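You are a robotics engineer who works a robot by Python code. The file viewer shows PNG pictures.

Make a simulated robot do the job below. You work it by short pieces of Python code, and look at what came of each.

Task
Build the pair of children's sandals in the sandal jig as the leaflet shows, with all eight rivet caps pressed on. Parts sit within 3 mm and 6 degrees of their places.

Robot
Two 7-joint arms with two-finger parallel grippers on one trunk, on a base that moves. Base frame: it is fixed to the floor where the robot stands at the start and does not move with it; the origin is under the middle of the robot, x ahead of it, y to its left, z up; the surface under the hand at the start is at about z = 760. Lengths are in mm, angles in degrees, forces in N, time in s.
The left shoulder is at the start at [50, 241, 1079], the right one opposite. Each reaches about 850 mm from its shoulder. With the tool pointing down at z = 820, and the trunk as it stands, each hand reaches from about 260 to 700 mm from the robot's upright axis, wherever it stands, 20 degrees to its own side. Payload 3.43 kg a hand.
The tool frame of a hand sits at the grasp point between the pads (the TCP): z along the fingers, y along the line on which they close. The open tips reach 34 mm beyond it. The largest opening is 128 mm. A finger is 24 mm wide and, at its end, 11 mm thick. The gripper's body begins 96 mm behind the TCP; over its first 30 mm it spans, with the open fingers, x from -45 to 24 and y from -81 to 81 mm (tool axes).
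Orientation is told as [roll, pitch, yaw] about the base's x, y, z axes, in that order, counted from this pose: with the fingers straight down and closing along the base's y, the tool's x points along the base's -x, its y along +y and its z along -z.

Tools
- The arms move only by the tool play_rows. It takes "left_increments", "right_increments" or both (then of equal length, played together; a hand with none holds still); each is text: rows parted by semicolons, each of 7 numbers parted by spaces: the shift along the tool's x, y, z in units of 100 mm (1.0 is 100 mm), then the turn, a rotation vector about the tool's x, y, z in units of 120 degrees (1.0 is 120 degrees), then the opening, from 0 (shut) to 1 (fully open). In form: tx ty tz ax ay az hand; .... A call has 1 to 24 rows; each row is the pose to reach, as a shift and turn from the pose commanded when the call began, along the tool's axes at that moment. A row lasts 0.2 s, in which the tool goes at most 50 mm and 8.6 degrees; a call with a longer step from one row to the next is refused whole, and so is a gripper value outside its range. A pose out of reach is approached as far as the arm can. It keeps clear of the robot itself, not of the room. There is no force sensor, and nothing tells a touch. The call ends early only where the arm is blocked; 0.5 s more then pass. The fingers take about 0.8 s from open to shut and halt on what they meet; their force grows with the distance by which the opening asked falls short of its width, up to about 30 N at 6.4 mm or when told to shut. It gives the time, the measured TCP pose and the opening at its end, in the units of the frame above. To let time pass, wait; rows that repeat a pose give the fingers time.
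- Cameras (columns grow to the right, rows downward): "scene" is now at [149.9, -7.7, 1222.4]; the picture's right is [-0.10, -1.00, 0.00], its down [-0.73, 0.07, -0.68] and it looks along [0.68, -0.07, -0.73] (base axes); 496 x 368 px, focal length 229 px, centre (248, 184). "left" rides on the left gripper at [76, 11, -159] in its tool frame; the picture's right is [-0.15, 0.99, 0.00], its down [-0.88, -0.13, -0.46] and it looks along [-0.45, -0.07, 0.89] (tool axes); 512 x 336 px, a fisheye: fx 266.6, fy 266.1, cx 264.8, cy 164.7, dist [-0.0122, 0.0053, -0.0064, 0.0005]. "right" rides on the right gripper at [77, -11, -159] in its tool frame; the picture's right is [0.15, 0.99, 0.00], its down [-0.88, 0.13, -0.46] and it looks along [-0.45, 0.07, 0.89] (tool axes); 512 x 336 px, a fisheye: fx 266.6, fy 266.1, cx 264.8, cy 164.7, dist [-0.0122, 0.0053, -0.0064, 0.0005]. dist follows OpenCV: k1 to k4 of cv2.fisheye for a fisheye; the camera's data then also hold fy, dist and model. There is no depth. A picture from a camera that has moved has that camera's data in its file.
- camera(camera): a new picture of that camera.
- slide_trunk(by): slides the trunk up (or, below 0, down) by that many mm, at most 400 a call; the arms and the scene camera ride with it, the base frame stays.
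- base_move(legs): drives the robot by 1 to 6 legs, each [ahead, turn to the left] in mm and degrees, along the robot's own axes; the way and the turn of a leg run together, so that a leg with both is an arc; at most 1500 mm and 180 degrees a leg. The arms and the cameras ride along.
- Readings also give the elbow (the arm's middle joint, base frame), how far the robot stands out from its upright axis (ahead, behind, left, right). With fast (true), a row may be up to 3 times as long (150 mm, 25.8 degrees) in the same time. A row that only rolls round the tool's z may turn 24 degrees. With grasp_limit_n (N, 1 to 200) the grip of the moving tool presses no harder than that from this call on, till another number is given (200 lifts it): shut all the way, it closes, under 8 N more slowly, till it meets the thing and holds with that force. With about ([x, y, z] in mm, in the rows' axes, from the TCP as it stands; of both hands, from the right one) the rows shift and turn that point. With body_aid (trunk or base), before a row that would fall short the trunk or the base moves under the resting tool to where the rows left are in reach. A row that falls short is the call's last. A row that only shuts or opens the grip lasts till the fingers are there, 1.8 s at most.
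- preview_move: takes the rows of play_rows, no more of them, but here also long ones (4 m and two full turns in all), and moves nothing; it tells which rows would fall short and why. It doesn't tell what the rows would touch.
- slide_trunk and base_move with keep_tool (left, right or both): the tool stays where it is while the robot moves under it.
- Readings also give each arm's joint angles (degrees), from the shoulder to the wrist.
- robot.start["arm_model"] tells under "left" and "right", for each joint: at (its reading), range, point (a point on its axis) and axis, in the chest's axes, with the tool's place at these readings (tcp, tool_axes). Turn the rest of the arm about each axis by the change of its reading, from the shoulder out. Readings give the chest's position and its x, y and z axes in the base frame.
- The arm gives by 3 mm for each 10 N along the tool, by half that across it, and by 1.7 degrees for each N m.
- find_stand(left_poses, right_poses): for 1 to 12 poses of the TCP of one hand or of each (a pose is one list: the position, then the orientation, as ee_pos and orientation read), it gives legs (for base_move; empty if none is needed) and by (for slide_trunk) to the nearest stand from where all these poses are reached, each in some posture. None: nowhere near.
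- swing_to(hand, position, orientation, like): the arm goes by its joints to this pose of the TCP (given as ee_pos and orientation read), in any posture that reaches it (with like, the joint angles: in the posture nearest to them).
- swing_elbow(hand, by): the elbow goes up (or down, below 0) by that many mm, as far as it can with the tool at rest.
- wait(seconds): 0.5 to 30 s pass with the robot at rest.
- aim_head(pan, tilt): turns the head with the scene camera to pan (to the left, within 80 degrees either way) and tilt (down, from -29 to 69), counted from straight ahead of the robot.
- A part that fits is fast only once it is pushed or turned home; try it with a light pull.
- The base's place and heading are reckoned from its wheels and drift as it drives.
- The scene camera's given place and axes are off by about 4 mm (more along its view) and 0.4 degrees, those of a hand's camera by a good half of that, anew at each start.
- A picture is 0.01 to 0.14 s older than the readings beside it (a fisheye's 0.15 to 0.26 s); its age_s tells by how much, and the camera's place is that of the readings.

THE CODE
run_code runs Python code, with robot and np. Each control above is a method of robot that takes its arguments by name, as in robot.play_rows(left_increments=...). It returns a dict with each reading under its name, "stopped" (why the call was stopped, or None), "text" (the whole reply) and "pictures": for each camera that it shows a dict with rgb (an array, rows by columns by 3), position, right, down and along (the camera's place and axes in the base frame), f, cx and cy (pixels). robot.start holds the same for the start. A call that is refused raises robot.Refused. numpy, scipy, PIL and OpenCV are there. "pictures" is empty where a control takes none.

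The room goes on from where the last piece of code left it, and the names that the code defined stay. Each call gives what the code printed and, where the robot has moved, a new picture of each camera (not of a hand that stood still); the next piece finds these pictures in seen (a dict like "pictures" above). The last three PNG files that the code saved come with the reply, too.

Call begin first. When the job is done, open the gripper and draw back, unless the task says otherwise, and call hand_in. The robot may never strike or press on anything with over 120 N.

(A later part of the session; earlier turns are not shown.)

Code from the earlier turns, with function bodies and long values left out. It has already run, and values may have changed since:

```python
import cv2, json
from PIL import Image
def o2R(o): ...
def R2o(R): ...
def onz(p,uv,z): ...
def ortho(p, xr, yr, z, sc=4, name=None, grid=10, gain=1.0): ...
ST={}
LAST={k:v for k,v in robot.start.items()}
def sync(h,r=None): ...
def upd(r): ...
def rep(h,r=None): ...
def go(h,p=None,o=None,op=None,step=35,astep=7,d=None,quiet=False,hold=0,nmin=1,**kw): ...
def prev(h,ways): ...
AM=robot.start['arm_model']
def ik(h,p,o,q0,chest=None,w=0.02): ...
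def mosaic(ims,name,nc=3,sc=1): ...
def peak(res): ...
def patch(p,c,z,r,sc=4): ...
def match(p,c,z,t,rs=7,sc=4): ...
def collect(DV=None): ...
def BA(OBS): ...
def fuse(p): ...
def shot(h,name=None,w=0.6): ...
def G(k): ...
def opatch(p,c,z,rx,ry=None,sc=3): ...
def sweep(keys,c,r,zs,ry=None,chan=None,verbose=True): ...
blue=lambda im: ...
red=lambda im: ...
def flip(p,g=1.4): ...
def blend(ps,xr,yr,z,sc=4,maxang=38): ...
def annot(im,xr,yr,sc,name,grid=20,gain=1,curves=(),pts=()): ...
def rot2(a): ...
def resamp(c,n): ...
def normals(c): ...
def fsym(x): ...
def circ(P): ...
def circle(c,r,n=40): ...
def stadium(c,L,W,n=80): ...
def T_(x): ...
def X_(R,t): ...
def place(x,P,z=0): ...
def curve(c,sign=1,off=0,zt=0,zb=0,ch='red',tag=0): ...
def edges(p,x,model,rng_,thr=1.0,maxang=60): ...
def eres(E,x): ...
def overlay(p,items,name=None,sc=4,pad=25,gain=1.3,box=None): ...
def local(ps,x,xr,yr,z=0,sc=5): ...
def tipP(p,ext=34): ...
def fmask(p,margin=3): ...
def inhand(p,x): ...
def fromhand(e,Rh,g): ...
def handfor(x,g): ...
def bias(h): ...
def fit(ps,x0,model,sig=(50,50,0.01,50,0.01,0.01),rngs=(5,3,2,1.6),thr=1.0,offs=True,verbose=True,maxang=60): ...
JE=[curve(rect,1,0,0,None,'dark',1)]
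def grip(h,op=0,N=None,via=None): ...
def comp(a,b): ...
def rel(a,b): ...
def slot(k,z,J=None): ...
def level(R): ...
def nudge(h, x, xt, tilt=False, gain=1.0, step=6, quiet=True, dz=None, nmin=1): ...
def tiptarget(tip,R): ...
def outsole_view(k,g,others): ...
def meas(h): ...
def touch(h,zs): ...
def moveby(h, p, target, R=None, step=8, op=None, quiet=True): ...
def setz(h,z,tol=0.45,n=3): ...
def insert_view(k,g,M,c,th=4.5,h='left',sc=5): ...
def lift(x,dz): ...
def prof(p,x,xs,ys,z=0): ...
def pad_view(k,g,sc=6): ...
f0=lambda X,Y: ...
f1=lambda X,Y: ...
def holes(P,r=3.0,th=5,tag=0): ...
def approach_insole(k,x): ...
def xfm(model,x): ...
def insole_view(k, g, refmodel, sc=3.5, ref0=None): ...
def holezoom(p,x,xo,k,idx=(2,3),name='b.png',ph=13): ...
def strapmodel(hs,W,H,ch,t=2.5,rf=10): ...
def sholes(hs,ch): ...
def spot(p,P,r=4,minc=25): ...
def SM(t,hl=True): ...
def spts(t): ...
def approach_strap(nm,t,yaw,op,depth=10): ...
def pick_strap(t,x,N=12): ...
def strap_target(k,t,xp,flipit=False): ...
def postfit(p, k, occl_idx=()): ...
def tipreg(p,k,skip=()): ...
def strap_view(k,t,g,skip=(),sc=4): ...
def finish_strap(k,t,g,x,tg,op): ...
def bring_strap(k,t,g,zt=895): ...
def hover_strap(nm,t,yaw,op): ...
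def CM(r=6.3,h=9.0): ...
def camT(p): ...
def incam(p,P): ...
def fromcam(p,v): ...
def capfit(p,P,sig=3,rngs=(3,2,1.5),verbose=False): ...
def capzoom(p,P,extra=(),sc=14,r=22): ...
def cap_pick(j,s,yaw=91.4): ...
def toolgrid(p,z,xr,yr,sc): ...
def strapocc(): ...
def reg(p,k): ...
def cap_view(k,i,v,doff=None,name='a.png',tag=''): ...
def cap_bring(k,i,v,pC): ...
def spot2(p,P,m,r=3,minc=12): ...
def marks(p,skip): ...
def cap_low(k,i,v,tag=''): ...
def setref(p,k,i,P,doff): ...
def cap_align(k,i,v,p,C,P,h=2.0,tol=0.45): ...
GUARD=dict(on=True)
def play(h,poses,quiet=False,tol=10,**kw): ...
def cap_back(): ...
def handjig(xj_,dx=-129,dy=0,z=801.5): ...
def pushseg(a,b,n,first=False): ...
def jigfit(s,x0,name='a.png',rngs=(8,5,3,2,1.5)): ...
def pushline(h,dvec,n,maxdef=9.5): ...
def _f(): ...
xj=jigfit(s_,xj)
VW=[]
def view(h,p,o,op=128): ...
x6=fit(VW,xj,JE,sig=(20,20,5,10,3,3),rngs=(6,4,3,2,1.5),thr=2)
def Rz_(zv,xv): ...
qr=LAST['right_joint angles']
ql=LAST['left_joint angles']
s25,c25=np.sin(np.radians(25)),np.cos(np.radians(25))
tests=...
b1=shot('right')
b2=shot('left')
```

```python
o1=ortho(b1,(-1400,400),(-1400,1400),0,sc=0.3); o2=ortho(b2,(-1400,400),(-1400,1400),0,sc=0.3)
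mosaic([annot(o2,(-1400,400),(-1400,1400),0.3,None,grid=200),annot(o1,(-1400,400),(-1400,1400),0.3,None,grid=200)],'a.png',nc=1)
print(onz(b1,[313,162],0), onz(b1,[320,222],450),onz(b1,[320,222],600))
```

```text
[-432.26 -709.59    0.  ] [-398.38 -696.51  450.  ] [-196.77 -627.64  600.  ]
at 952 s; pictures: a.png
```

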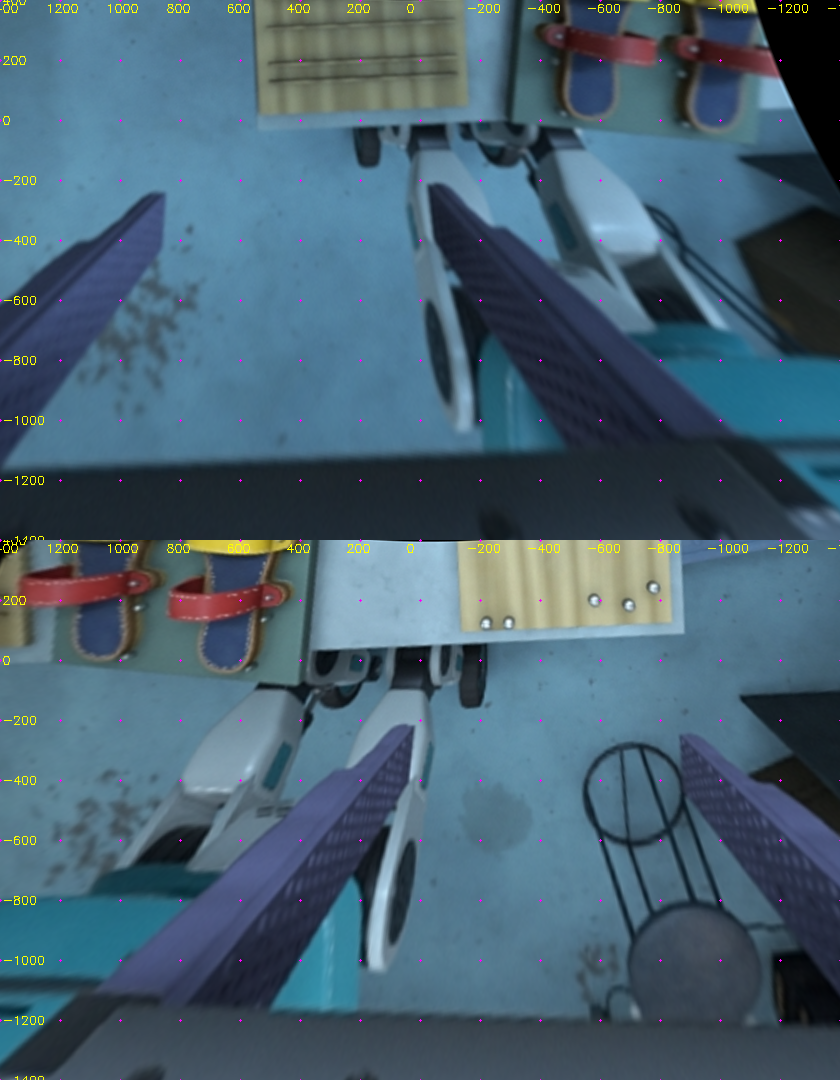

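```python
go('left',[430,380,1000],[0,0,-100],quiet=True); go('left',[440,330,960],[0,0,-45],quiet=True)
go('right',[430,-330,1000],[0,0,90],quiet=True); go('right',[440,-250,960],[0,0,20],quiet=True)
r_=upd(robot.base_move(legs=[[-220,0]])); print(r_['text'][:300]); sync('left'); sync('right'); rep('right'); print(LAST['robot x, y, heading'],LAST['chest position'])
for R_,p_ in ((o2R([0,-60,0]),[305,-100,740]),(o2R([0,-70,0]),[305,-100,770]),(o2R([0,-50,0]),[305,-100,725])):
    print(p_+R_@[77,-11,-159])
    prev('right',[([300,-130,930],R_),(p_,R_)])
```

```text
t: 964.6
left_ee_pos: [215.4, 329.1, 960.8]
left_orientation: [0.0, 0.1, -45.1]
left_opening: 127.7
left_joint angles: [126.0, 71.5, -113.2, 119.0, 104.9, -94.7, 0.7]
left_elbow: [-5.4, 531.3, 1167.4]
right_ee_pos: [213.4, -250.9, 957.9]
right_orientation: [0.2, -0.1, 20.1]
right_opening: 127.9
righ
right pos [ 213.4 -250.9  957.9] ori [0.2, -0.1, 20.1] open 127.9 err [0. 0. 0.] J [127.1, 59.0, -115.1, 122.1, 109.5, -86.5, 38.5] elb [38.6, -498.3, 1204.8]
[-155.9, -1.4, -0.1] [-154.5, 0.6, 1105.7]
[ 128.8  -111.    752.82]
every row is in reach
[ 129.25 -111.    752.02]
right hand would fall short: row 2, 3, 4, 5 (row 2: joint 4 at its end (1 is at the shoulder); short by 17.0 mm and 9.0 degrees; another posture of the arm reaches the last pose; with body_aid the robot looks for a place from which the rows are in reach)
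[ 133.7  -111.    768.22]
every row is in reach
at 965 s; pictures: scene, right, left
```

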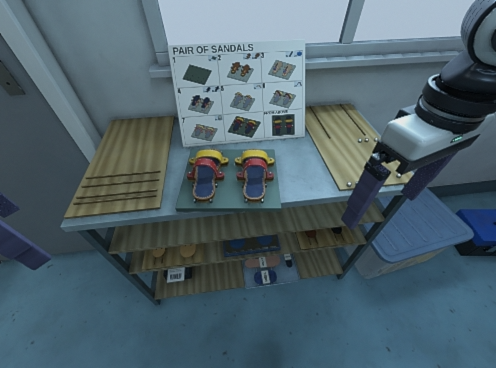

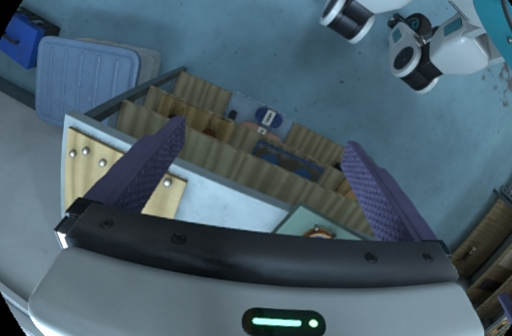

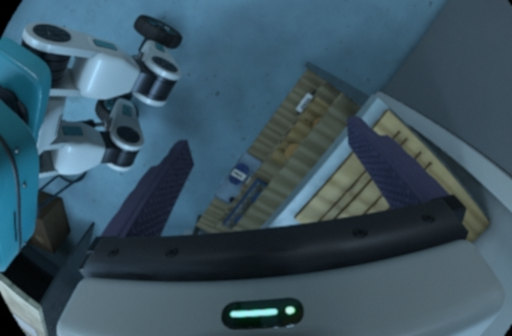

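```python
go('right',[275,-130,930],[0,-60,0],quiet=True)
go('right',[275,-100,800],step=20,quiet=True)
s1=shot('right')
go('right',[275,-100,746],step=15,quiet=True)
s2=shot('right')
go('right',[275,-100,720],step=15,quiet=True)
s3=shot('right')
print(s2['position'],s3['position'])
def flipcrop(s,box,sc,gain=1.6):
    im=s['rgb'][box[1]:box[3],box[0]:box[2]][::-1,::-1]
    return np.clip(cv2.resize(np.ascontiguousarray(im),None,fx=sc,fy=sc,interpolation=cv2.INTER_CUBIC)*float(gain),0,255).astype(np.uint8)
mosaic([flipcrop(s,(170,110,512,240),4) for s in (s1,s2,s3)],'a.png',nc=1)
```

```text
STOPPED None ['right hand out of reach, approached as far as the arm can: row 6 (row 6: joint 4 at its end (1 is at the shoulder); short by 10.0 mm and 5.0 degrees)']
right pos [ 251.6 -177.9  943.4] ori [-3.1, -35.5, 10.0] open 127.9 err [-23.4 -47.9  13.4] J [124.1, 52.8, -117.1, 143.8, 65.8, -71.9, 86.6] elb [70.6, -479.2, 1208.9]
Traceback (most recent call last):
  File "code119", line 2, in <module>
    go('right',[275,-130,930],[0,-60,0],quiet=True)
    ~~^^^^^^^^^^^^^^^^^^^^^^^^^^^^^^^^^^^^^^^^^^^^^
  File "code3", line 47, in go
    return play(h,ps,quiet=quiet,**kw)
  File "code104", line 11, in play
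    return _play0(h,poses,quiet=quiet,tol=tol,**kw)
  File "code21", line 12, in play
    print('STOPPED',r['stopped'],[l for l in r['text'].split('\n') if 'reach' in l or 'short' in l or 'block' in l]); rep(h); sync(h); raise RuntimeError('stopped')
                                                                                                                                       ^^^^^^^^^^^^^^^^^^^^^^^^^^^^^
RuntimeError: stopped
at 966 s; pictures: scene, right
```

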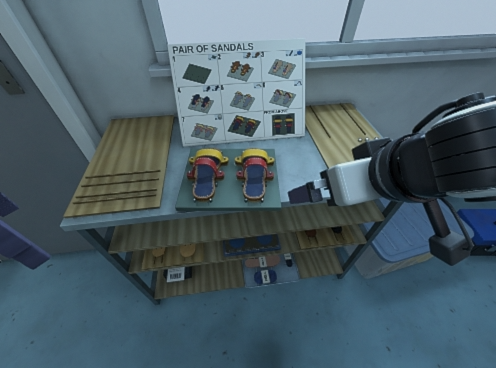

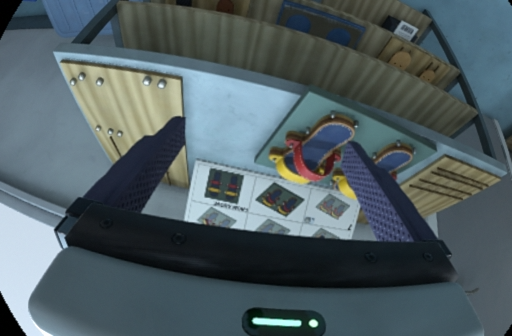

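```python
r_=prev('right',[([270,-110,900],[0,-25,0]),([270,-100,790],[0,-40,0]),([275,-100,746],[0,-60,0]),([275,-100,720],[0,-60,0])])
def flipcrop(s,box,sc,gain=1.6):
    im=s['rgb'][box[1]:box[3],box[0]:box[2]][::-1,::-1]
    return np.clip(cv2.resize(np.ascontiguousarray(im),None,fx=sc,fy=sc,interpolation=cv2.INTER_CUBIC)*float(gain),0,255).astype(np.uint8)
if 'every row' in r_['text']:
    go('right',[270,-110,900],[0,-25,0],quiet=True)
    go('right',[270,-100,790],[0,-40,0],step=20,quiet=True)
    s1=shot('right')
    go('right',[275,-100,746],[0,-60,0],step=15,quiet=True)
    s2=shot('right')
    go('right',[275,-100,720],step=15,quiet=True)
    s3=shot('right')
    print(s2['position'],s3['position'])
    mosaic([flipcrop(s,(170,110,512,240),4) for s in (s1,s2,s3)],'a.png',nc=1)
```

```text
every row is in reach
Traceback (most recent call last):
  File "code120", line 8, in <module>
    go('right',[270,-100,790],[0,-40,0],step=20,quiet=True)
    ~~^^^^^^^^^^^^^^^^^^^^^^^^^^^^^^^^^^^^^^^^^^^^^^^^^^^^^
  File "code3", line 47, in go
    return play(h,ps,quiet=quiet,**kw)
  File "code104", line 10, in play
    if tot>7: raise RuntimeError('guard: low sideways move of %.1f mm'%tot)
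              ^^^^^^^^^^^^^^^^^^^^^^^^^^^^^^^^^^^^^^^^^^^^^^^^^^^^^^^^^^^^^
RuntimeError: guard: low sideways move of 10.0 mm
at 968 s; pictures: scene, right
```

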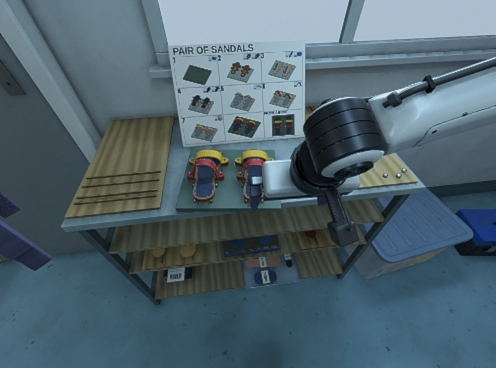

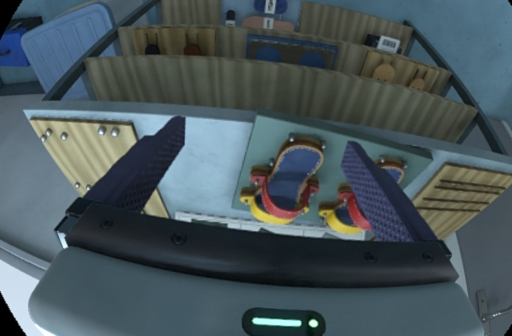

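```python
go('right',[270,-110,790],[0,-40,0],step=20,quiet=True)
s1=shot('right')
go('right',[275,-110,746],[0,-60,0],step=15,quiet=True)
s2=shot('right')
go('right',[275,-110,720],step=15,quiet=True)
s3=shot('right')
print(s2['position'],s3['position'])
mosaic([flipcrop(s,(170,110,512,240),4) for s in (s1,s2,s3)],'a.png',nc=1)
```

```text
[  98.3  -122.92  759.38] [  98.76 -123.37  733.98]
at 973 s; pictures: scene, right, a.png
```

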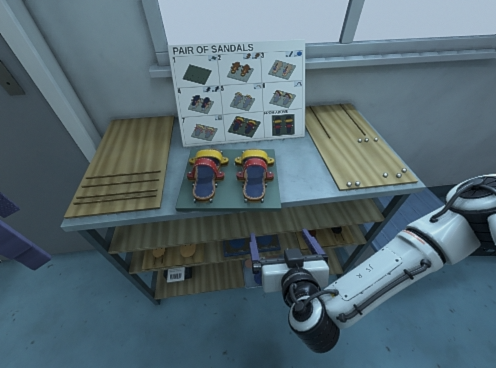

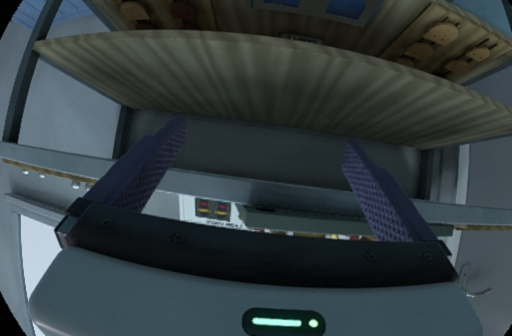

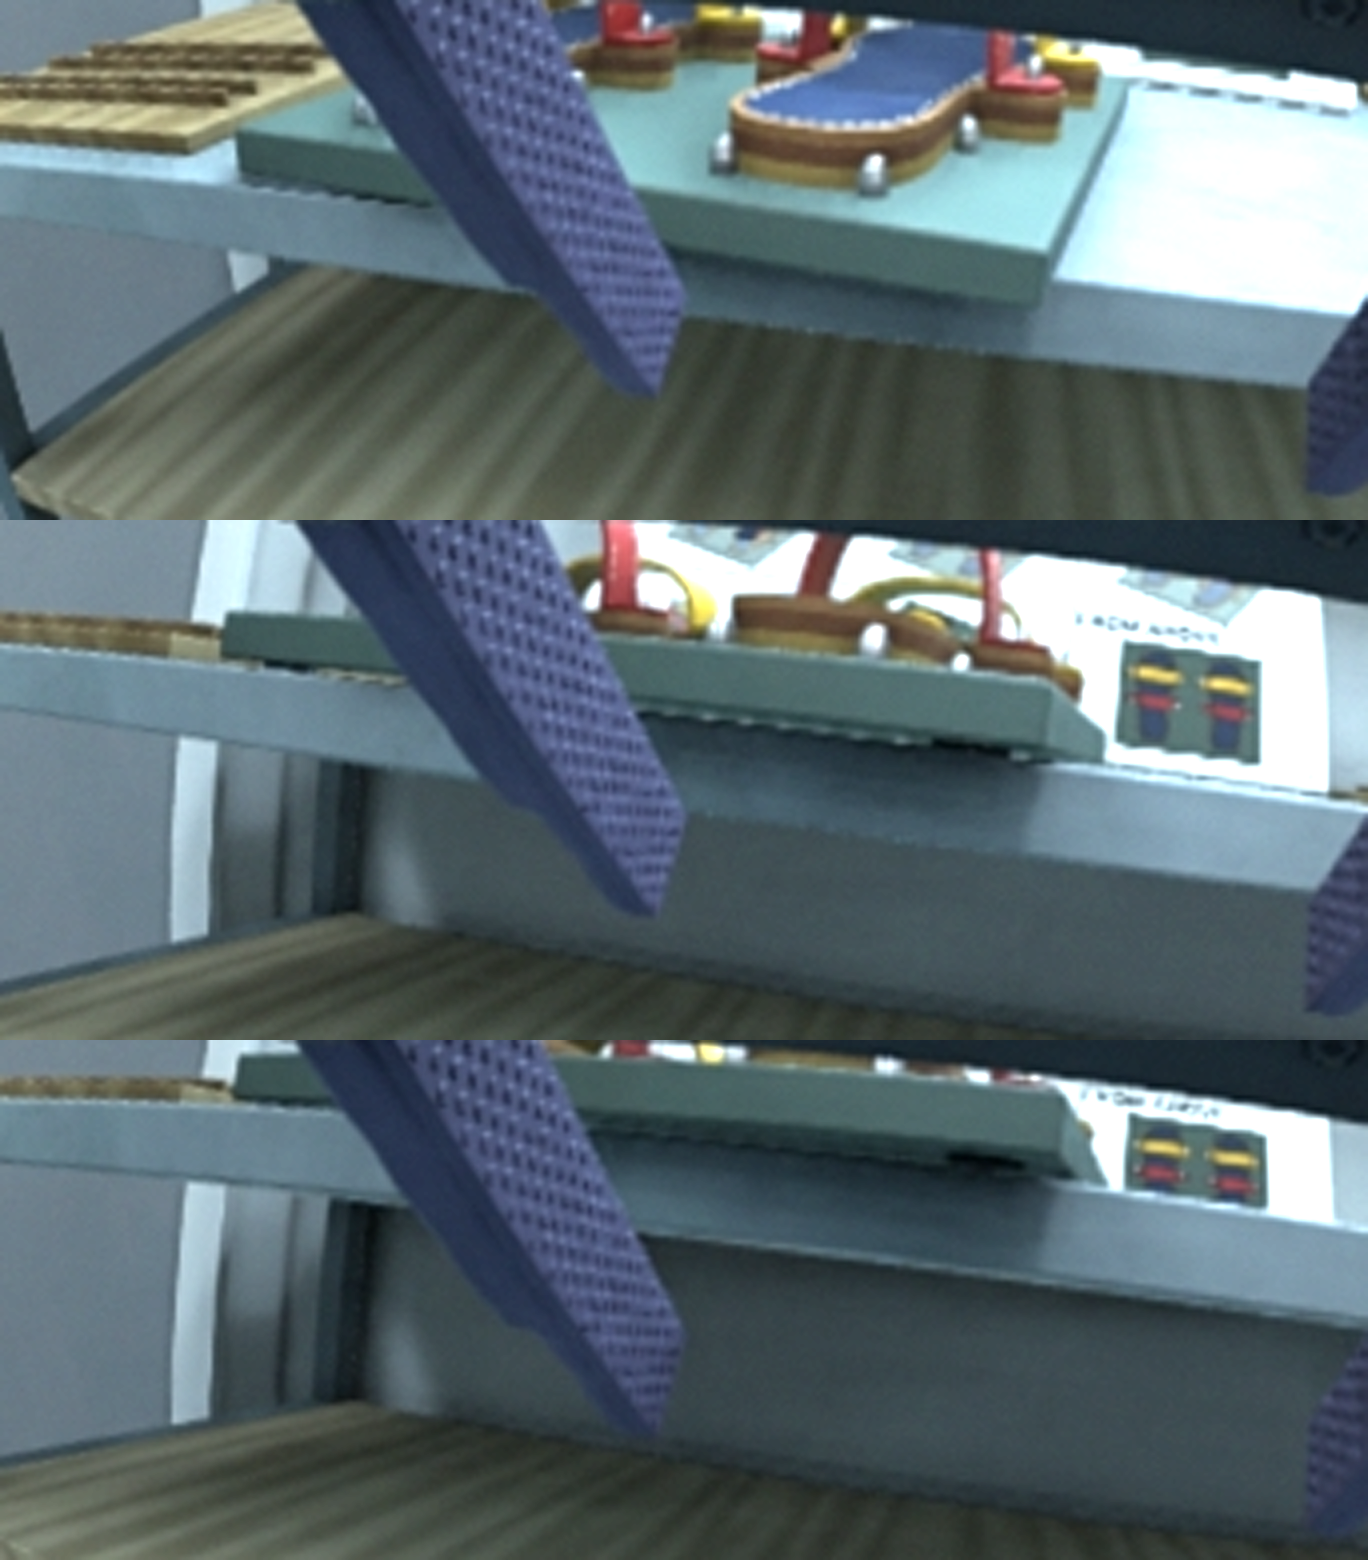

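```python
go('right',[270,-110,790],[0,-40,0],step=20,quiet=True)
go('right',[270,-110,900],[0,-25,0],quiet=True)
VW=[]
view('right',[380,-110,915],[0,0,0])
view('right',[400,-110,915],[0,0,60])
view('right',[400,-110,915],[0,0,0])
xj=fit(VW,[472.2,5.4,778.6,-5.2],JE,sig=(20,20,.01,10,.01,.01),rngs=(8,6,4,3,2,1.5),thr=2)
cor=place(xj,np.array([[117,134],[-117,134],[-117,-134],[117,-134]])); print(cor)
ft=place(xj,circle([-99,-116],10,24))
annot(ortho(VW[0],(320,420),(-190,-50),762,sc=8),(320,420),(-190,-50),8,'a.png',grid=10,curves=[cor,ft],gain=1.1)
```

```text
pose [469.07   5.04 778.6   -5.36  -0.     0.  ] offs [0.   0.52] n 43 med|e| 0.34 in 0.74
[[ 598.06  127.54  778.6 ]
 [ 365.08  149.38  778.6 ]
 [ 340.07 -117.45  778.6 ]
 [ 573.05 -139.29  778.6 ]]
at 983 s; pictures: scene, right, a.png
```

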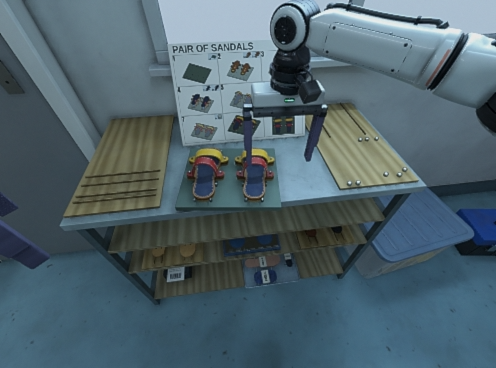

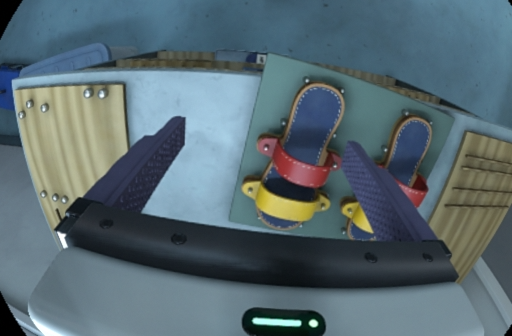

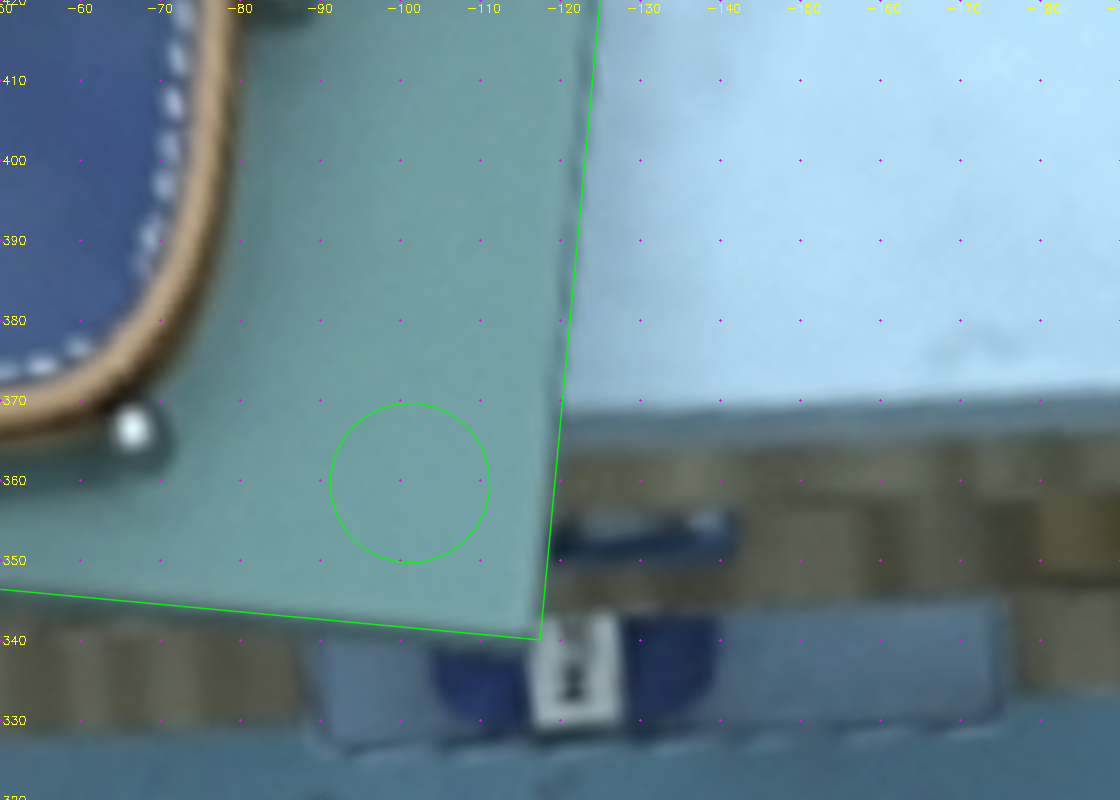

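```python
def _f():
    go('right',[275,-98,905],[0,-25,-5.3],op=0,quiet=True)
    go('right',[275,-98,800],[0,-45,-5.3],step=20,quiet=True)
    go('right',[275,-98,770.5],[0,-50,-5.3],step=10,quiet=True)
    GUARD['on']=False
    try:
        go('right',[303,-99,770.5],step=6,quiet=True)
        s=shot('right'); moveby('right',s,[306,-99,770.5],step=3); s=shot('right'); print(s['ee'],s['eo'])
        e0=s['ee']-ST['right']['p']
        for i_ in range(5):
            go('right',d=[2.5,-0.2,0],step=3,quiet=True); s=shot('right'); e=s['ee']-ST['right']['p']-e0; print(s['ee'],e)
            if np.linalg.norm(e)>1.3 and e[0]<-0.9: break
    finally: GUARD['on']=True
    Image.fromarray(flipcrop(s,(150,70,400,230),5)).save('a.png')
    return e0
e0_=_f()
```

```text
[305.83 -98.32 771.62] [  0.1 -49.7  -5.4]
[307.73 -99.07 771.52] [-0.6  -0.55 -0.1 ]
[310.16 -99.27 770.73] [-0.67 -0.55 -0.89]
[310.99 -99.46 770.63] [-2.34 -0.54 -0.99]
at 995 s; pictures: scene, right, a.png
```

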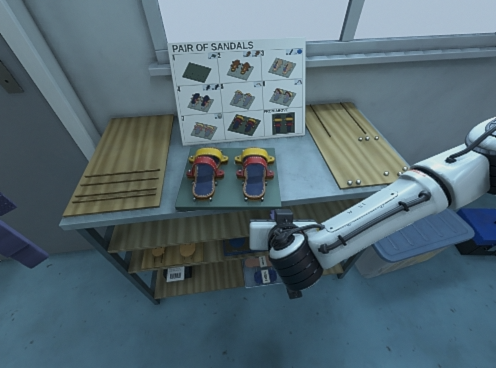

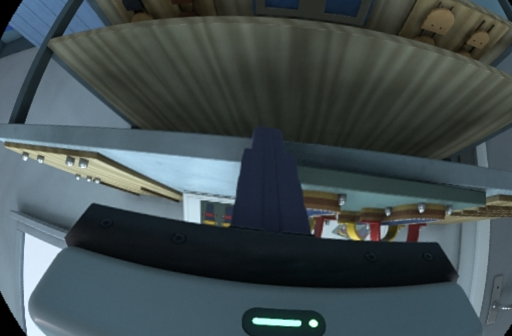

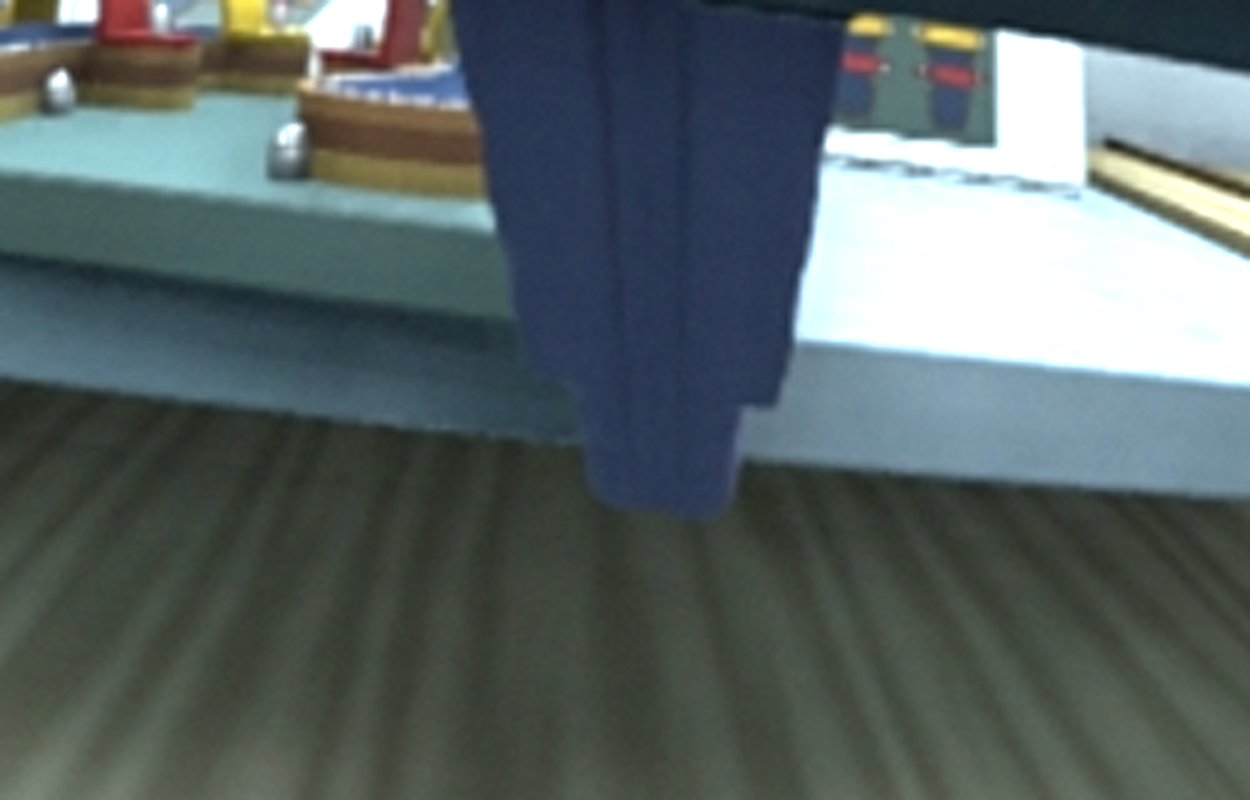

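```python
def _f():
    z0=LAST['right_ee_pos'][2]; ims=[]
    for i_ in range(5):
        go('right',d=[0,0,2],step=2,quiet=True); s=shot('right'); e=s['ee']-ST['right']['p']-e0_; print(s['ee'],s['eo'],e)
        if s['ee'][2]-z0>2.3: break
    Image.fromarray(flipcrop(s,(150,70,400,230),5)).save('a.png')
_f()
```

```text
[311.65 -99.58 769.82] [  0.  -49.   -5.4] [-1.69 -0.66 -3.8 ]
[ 312.16 -100.69  770.52] [ -0.2 -48.7  -5.4] [-1.17 -1.78 -5.1 ]
[ 311.69 -100.31  773.61] [ -0.2 -49.   -5.4] [-1.65 -1.39 -4.01]
at 998 s; pictures: scene, right, a.png
```

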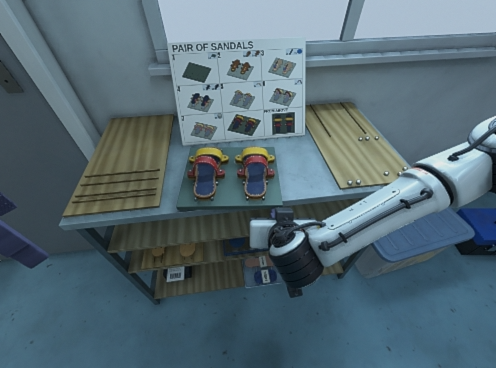

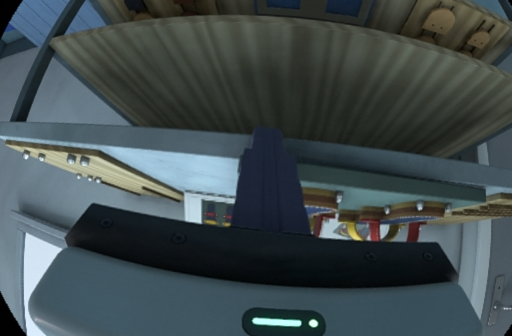

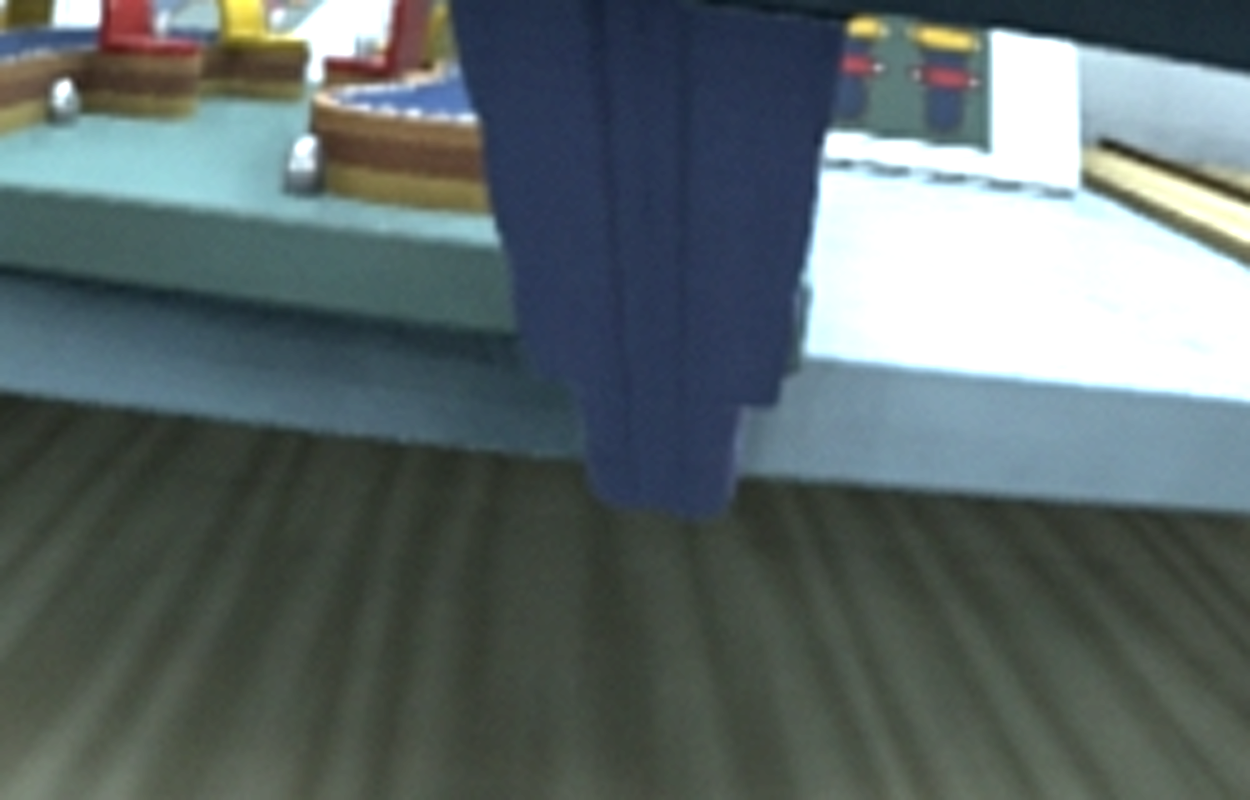

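```python
def _f():
    for i_ in range(4):
        go('right',d=[3.2,-1.6,0],step=2,quiet=True); s=shot('right'); e=s['ee']-ST['right']['p']-e0_; print(s['ee'],s['eo'],e)
        if np.linalg.norm(e)>7.5: break
    Image.fromarray(flipcrop(s,(150,70,400,230),5)).save('a.png')
_f()
```

```text
[ 314.15 -100.38  774.42] [  0.  -49.   -5.3] [-2.38  0.14 -3.2 ]
[ 318.39 -102.77  775.47] [ -0.1 -49.1  -5.2] [-1.34 -0.66 -2.16]
[ 321.29 -104.73  774.67] [  0.  -49.1  -5.3] [-1.64 -1.02 -2.95]
[ 323.71 -106.02  774.43] [  0.  -48.9  -5.4] [-2.43 -0.71 -3.2 ]
at 1003 s; pictures: scene, right, a.png
```

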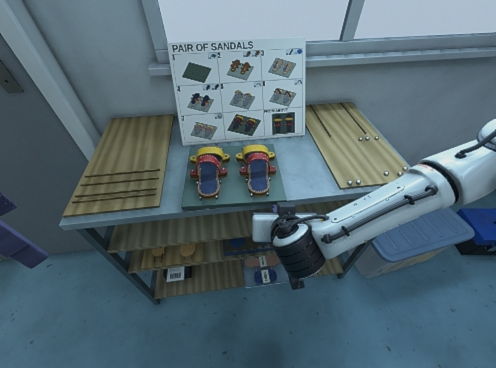

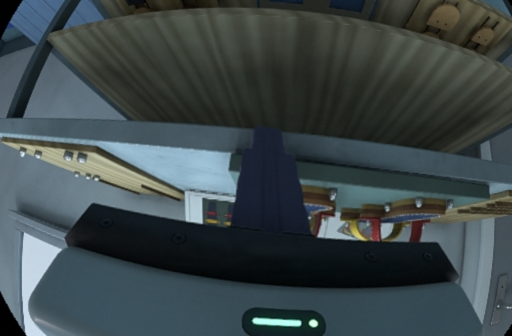

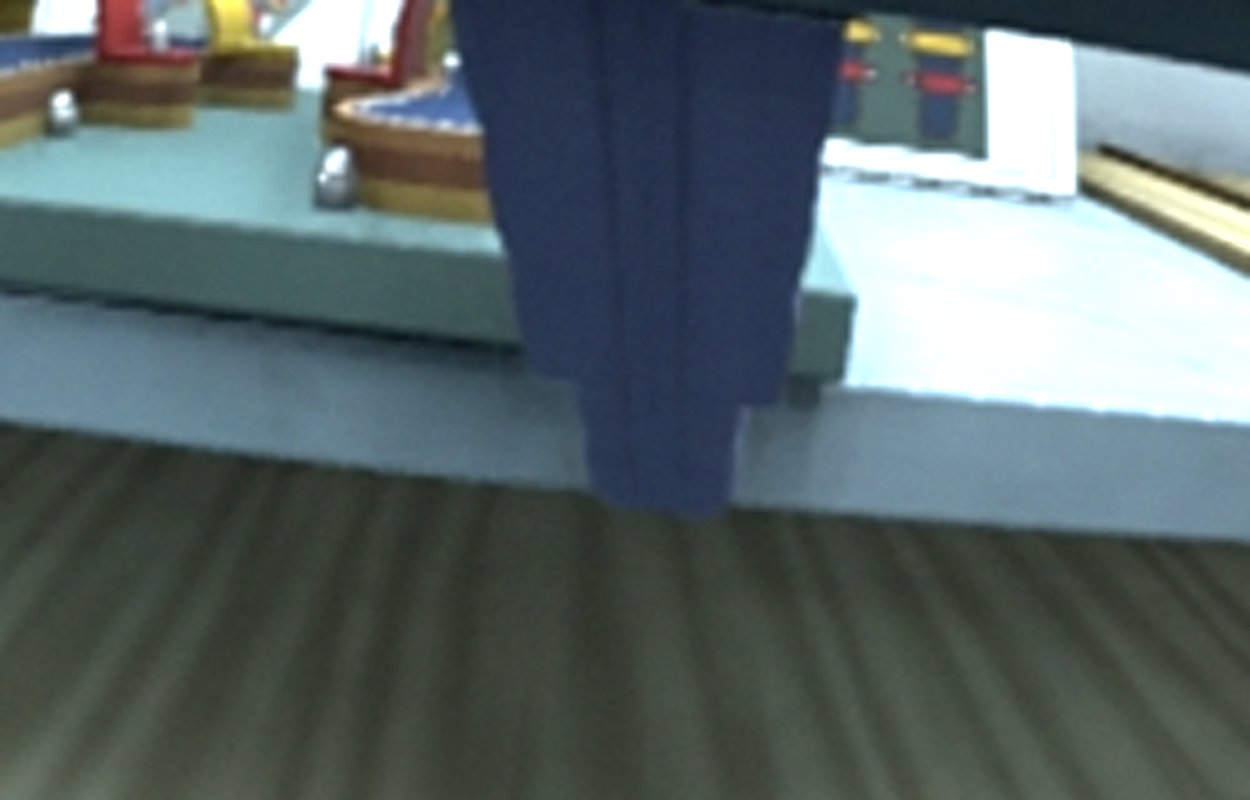

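```python
def _f():
    GUARD['on']=False
    try:
        go('right',d=[-4,0,-4],step=2,quiet=True)
        go('right',[280,-106,772],step=8,quiet=True)
    finally: GUARD['on']=True
    go('right',[275,-106,800],[0,-42,-3],step=10,quiet=True)
    go('right',[275,-106,905],[0,-22,0],step=25,quiet=True)
_f()
VW=[]
view('right',[400,-110,915],[0,0,0])
view('right',[430,-60,915],[0,0,70])
view('right',[420,20,915],[0,0,20])
xj=fit(VW,[477,-3,778.6,-2],JE,sig=(20,20,.01,10,.01,.01),rngs=(10,8,6,4,3,2,1.5),thr=2)
cor=place(xj,np.array([[117,134],[-117,134],[-117,-134],[117,-134]])); print(cor)
annot(blend(VW,(330,660),(-200,220),778.6,sc=3,maxang=50),(330,660),(-200,220),3,'a.png',grid=50,curves=[cor],gain=1.1)
```

```text
pose [477.34  -3.61 778.6   -0.78   0.     0.  ] offs [0.   0.44] n 158 med|e| 0.44 in 0.73
[[ 596.16  128.78  778.6 ]
 [ 362.18  131.97  778.6 ]
 [ 358.52 -136.    778.6 ]
 [ 592.5  -139.2   778.6 ]]
at 1016 s; pictures: scene, right, a.png
```

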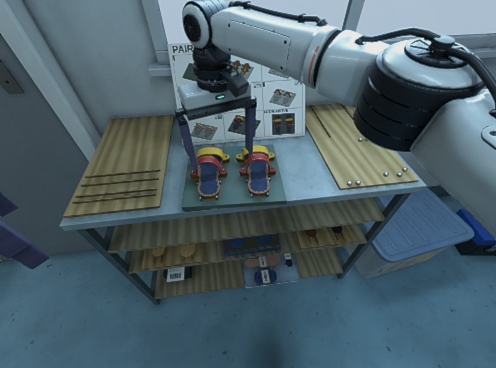

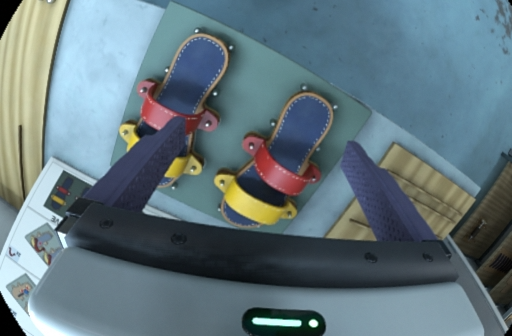

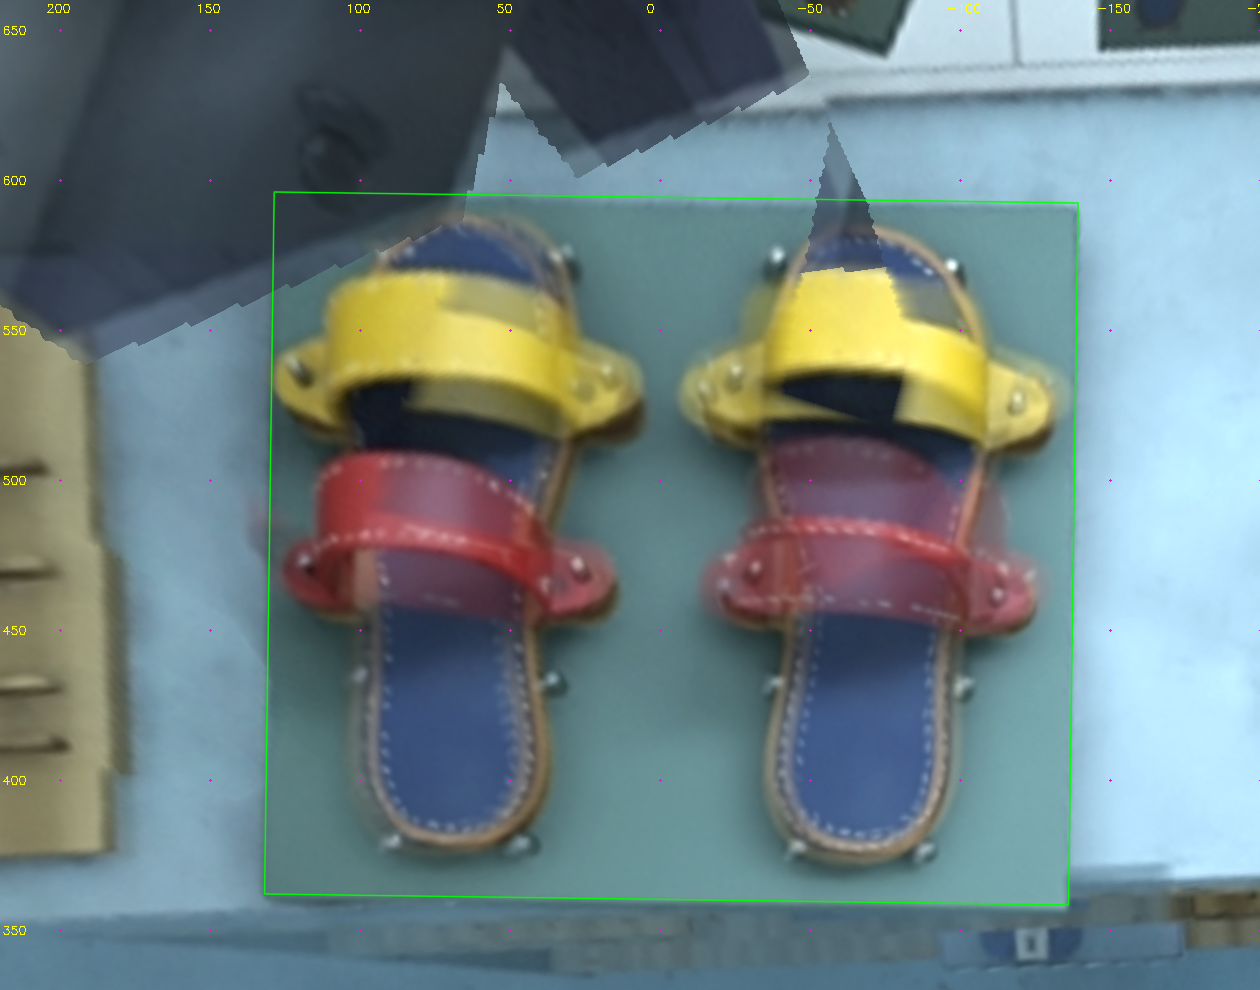

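```python
def pushline(h,dvec,n,maxdef=7.0):
    e0=np.array(LAST[h+'_ee_pos'])-ST[h]['p']
    GUARD['on']=False
    try:
        for i_ in range(n):
            go(h,d=dvec,step=2,quiet=True,tol=20)
            e=np.array(LAST[h+'_ee_pos'])-ST[h]['p']-e0; print('give',e,'ee',LAST[h+'_ee_pos'],LAST[h+'_orientation'])
            if np.linalg.norm(e)>maxdef: break
    finally: GUARD['on']=True
def back(h,dvec):
    GUARD['on']=False
    try: go(h,d=dvec,step=5,quiet=True,tol=20)
    finally: GUARD['on']=True
def _f():
    q,R=handjig(xj,-139,0,802.5)
    go('right',[*q[:2],915],[0,0,1.2],op=128,quiet=True)
    go('right',[*q[:2],830],step=20,quiet=True)
    s=shot('right'); x=jigfit(s,xj)
    q,R=handjig(x,-138,0,802.5)
    moveby('right',s,q,step=8)
    s=shot('right'); print(s['ee'],q)
    pushline('right',[3.5,-0.7,0],7)
    back('right',[-12,0,0])
    s=shot('right'); x=jigfit(s,x+[10,-2,0,1,0,0])
    go('right',[*ST['right']['p'][:2],915],step=25,quiet=True)
    return x
xj=_f()
```

```text
numpy/_core/fromnumeric.py:3860: RuntimeWarning: Mean of empty slice.
  return _methods._mean(a, axis=axis, dtype=dtype,
numpy/_core/_methods.py:144: RuntimeWarning: invalid value encountered in scalar divide
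  ret = ret.dtype.type(ret / rcount)
pose [477.34  -3.61 778.6   -0.78   0.     0.  ] offs [0. 0.] n 0 med|e| nan in nan
[338.95  -1.79 802.69] [339.35  -1.73 802.5 ]
give [-0.8  0.  -0.7] ee [341.6, -3.0, 802.1] [-0.1, 0.3, 1.3]
give [-1.9  0.5 -0.1] ee [344.0, -3.2, 802.7] [-0.3, 0.5, 1.0]
give [-3.5  1.3 -0.7] ee [345.9, -3.1, 802.1] [-0.2, 0.9, 0.3]
give [-5.   0.  -0.1] ee [347.9, -5.1, 802.7] [-0.3, 1.2, 0.0]
give [-5.8  1.2 -1.1] ee [350.6, -4.6, 801.7] [-0.5, 1.2, 0.0]
give [-6.8 -0.2 -0.6] ee [353.1, -6.7, 802.2] [-0.4, 1.3, 0.4]
give [-6.9  0.9  0.6] ee [356.5, -6.3, 803.4] [-0.4, 1.4, 0.4]
pose [487.34  -5.61 778.6    0.22   0.     0.  ] offs [0. 0.] n 0 med|e| nan in nan
at 1029 s; pictures: scene, right, a.png
```

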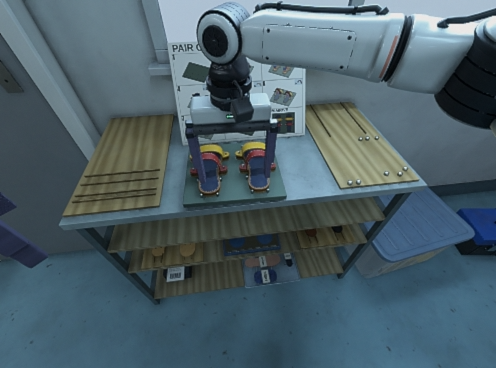

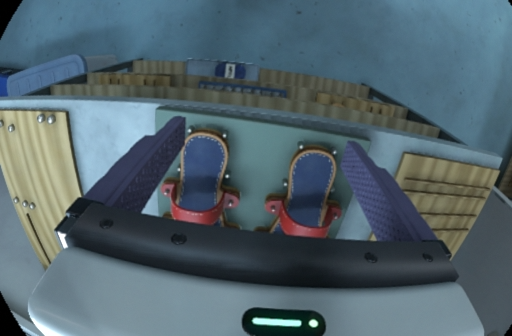

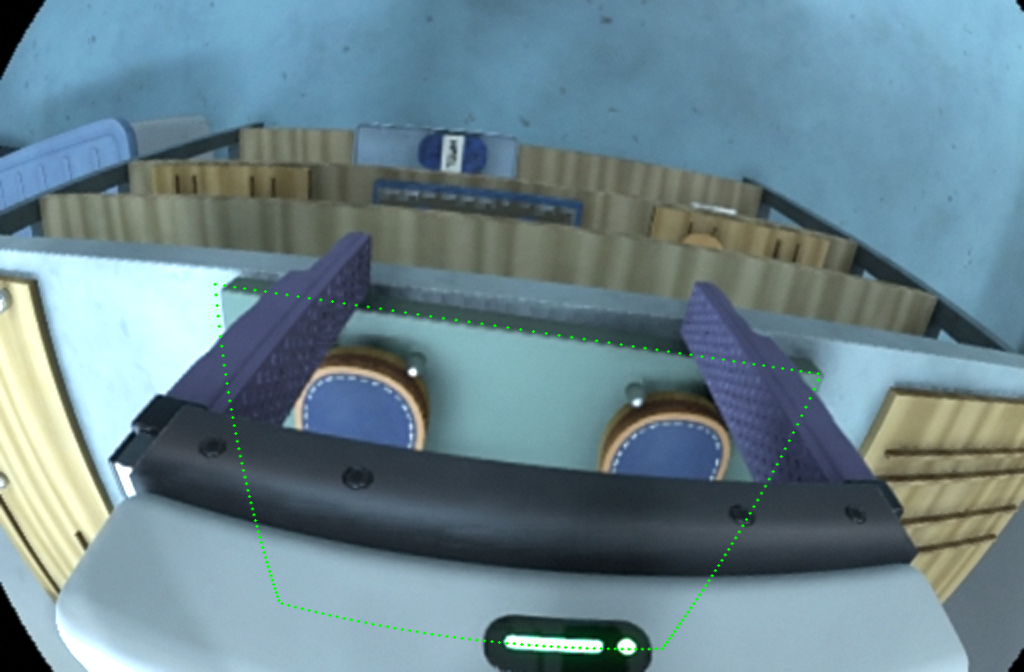

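```python
go('right',[260,-250,960],[0,0,20],quiet=True)
r_=upd(robot.base_move(legs=[[222,0]])); sync('left'); sync('right'); rep('right'); print(r_['stopped'],LAST['robot x, y, heading'],LAST['chest position'])
VW=[]
view('right',[450,-110,920],[0,0,90])
view('right',[520,-110,920],[0,0,90])
view('right',[520,20,920],[0,0,90])
view('right',[430,20,920],[0,0,90])
xj=fit(VW,[491,-4,778.6,0.3],JE,sig=(20,20,.01,10,.01,.01),rngs=(10,8,6,4,3,2,1.5),thr=2)
cor=place(xj,np.array([[117,134],[-117,134],[-117,-134],[117,-134]])); print(cor)
annot(blend(VW,(330,680),(-200,220),778.6,sc=3,maxang=50),(330,680),(-200,220),3,'a.png',grid=50,curves=[cor],gain=1.1)
```

```text
right pos [ 483.  -247.2  958.8] ori [0.0, -0.1, 20.0] open 127.7 err [0. 0. 0.] J [105.9, 56.0, -92.2, 111.6, 102.4, -96.9, 36.3] elb [303.6, -487.2, 1152.0]
None [67.1, 0.1, 0.4] [67.5, 1.5, 1101.9]
pose [489.27  -3.39 778.6    0.41   0.     0.  ] offs [0.  0.4] n 138 med|e| 0.26 in 0.91
[[ 605.3   131.45  778.6 ]
 [ 371.31  129.77  778.6 ]
 [ 373.24 -138.22  778.6 ]
 [ 607.23 -136.54  778.6 ]]
at 1041 s; pictures: scene, right, left, a.png
```

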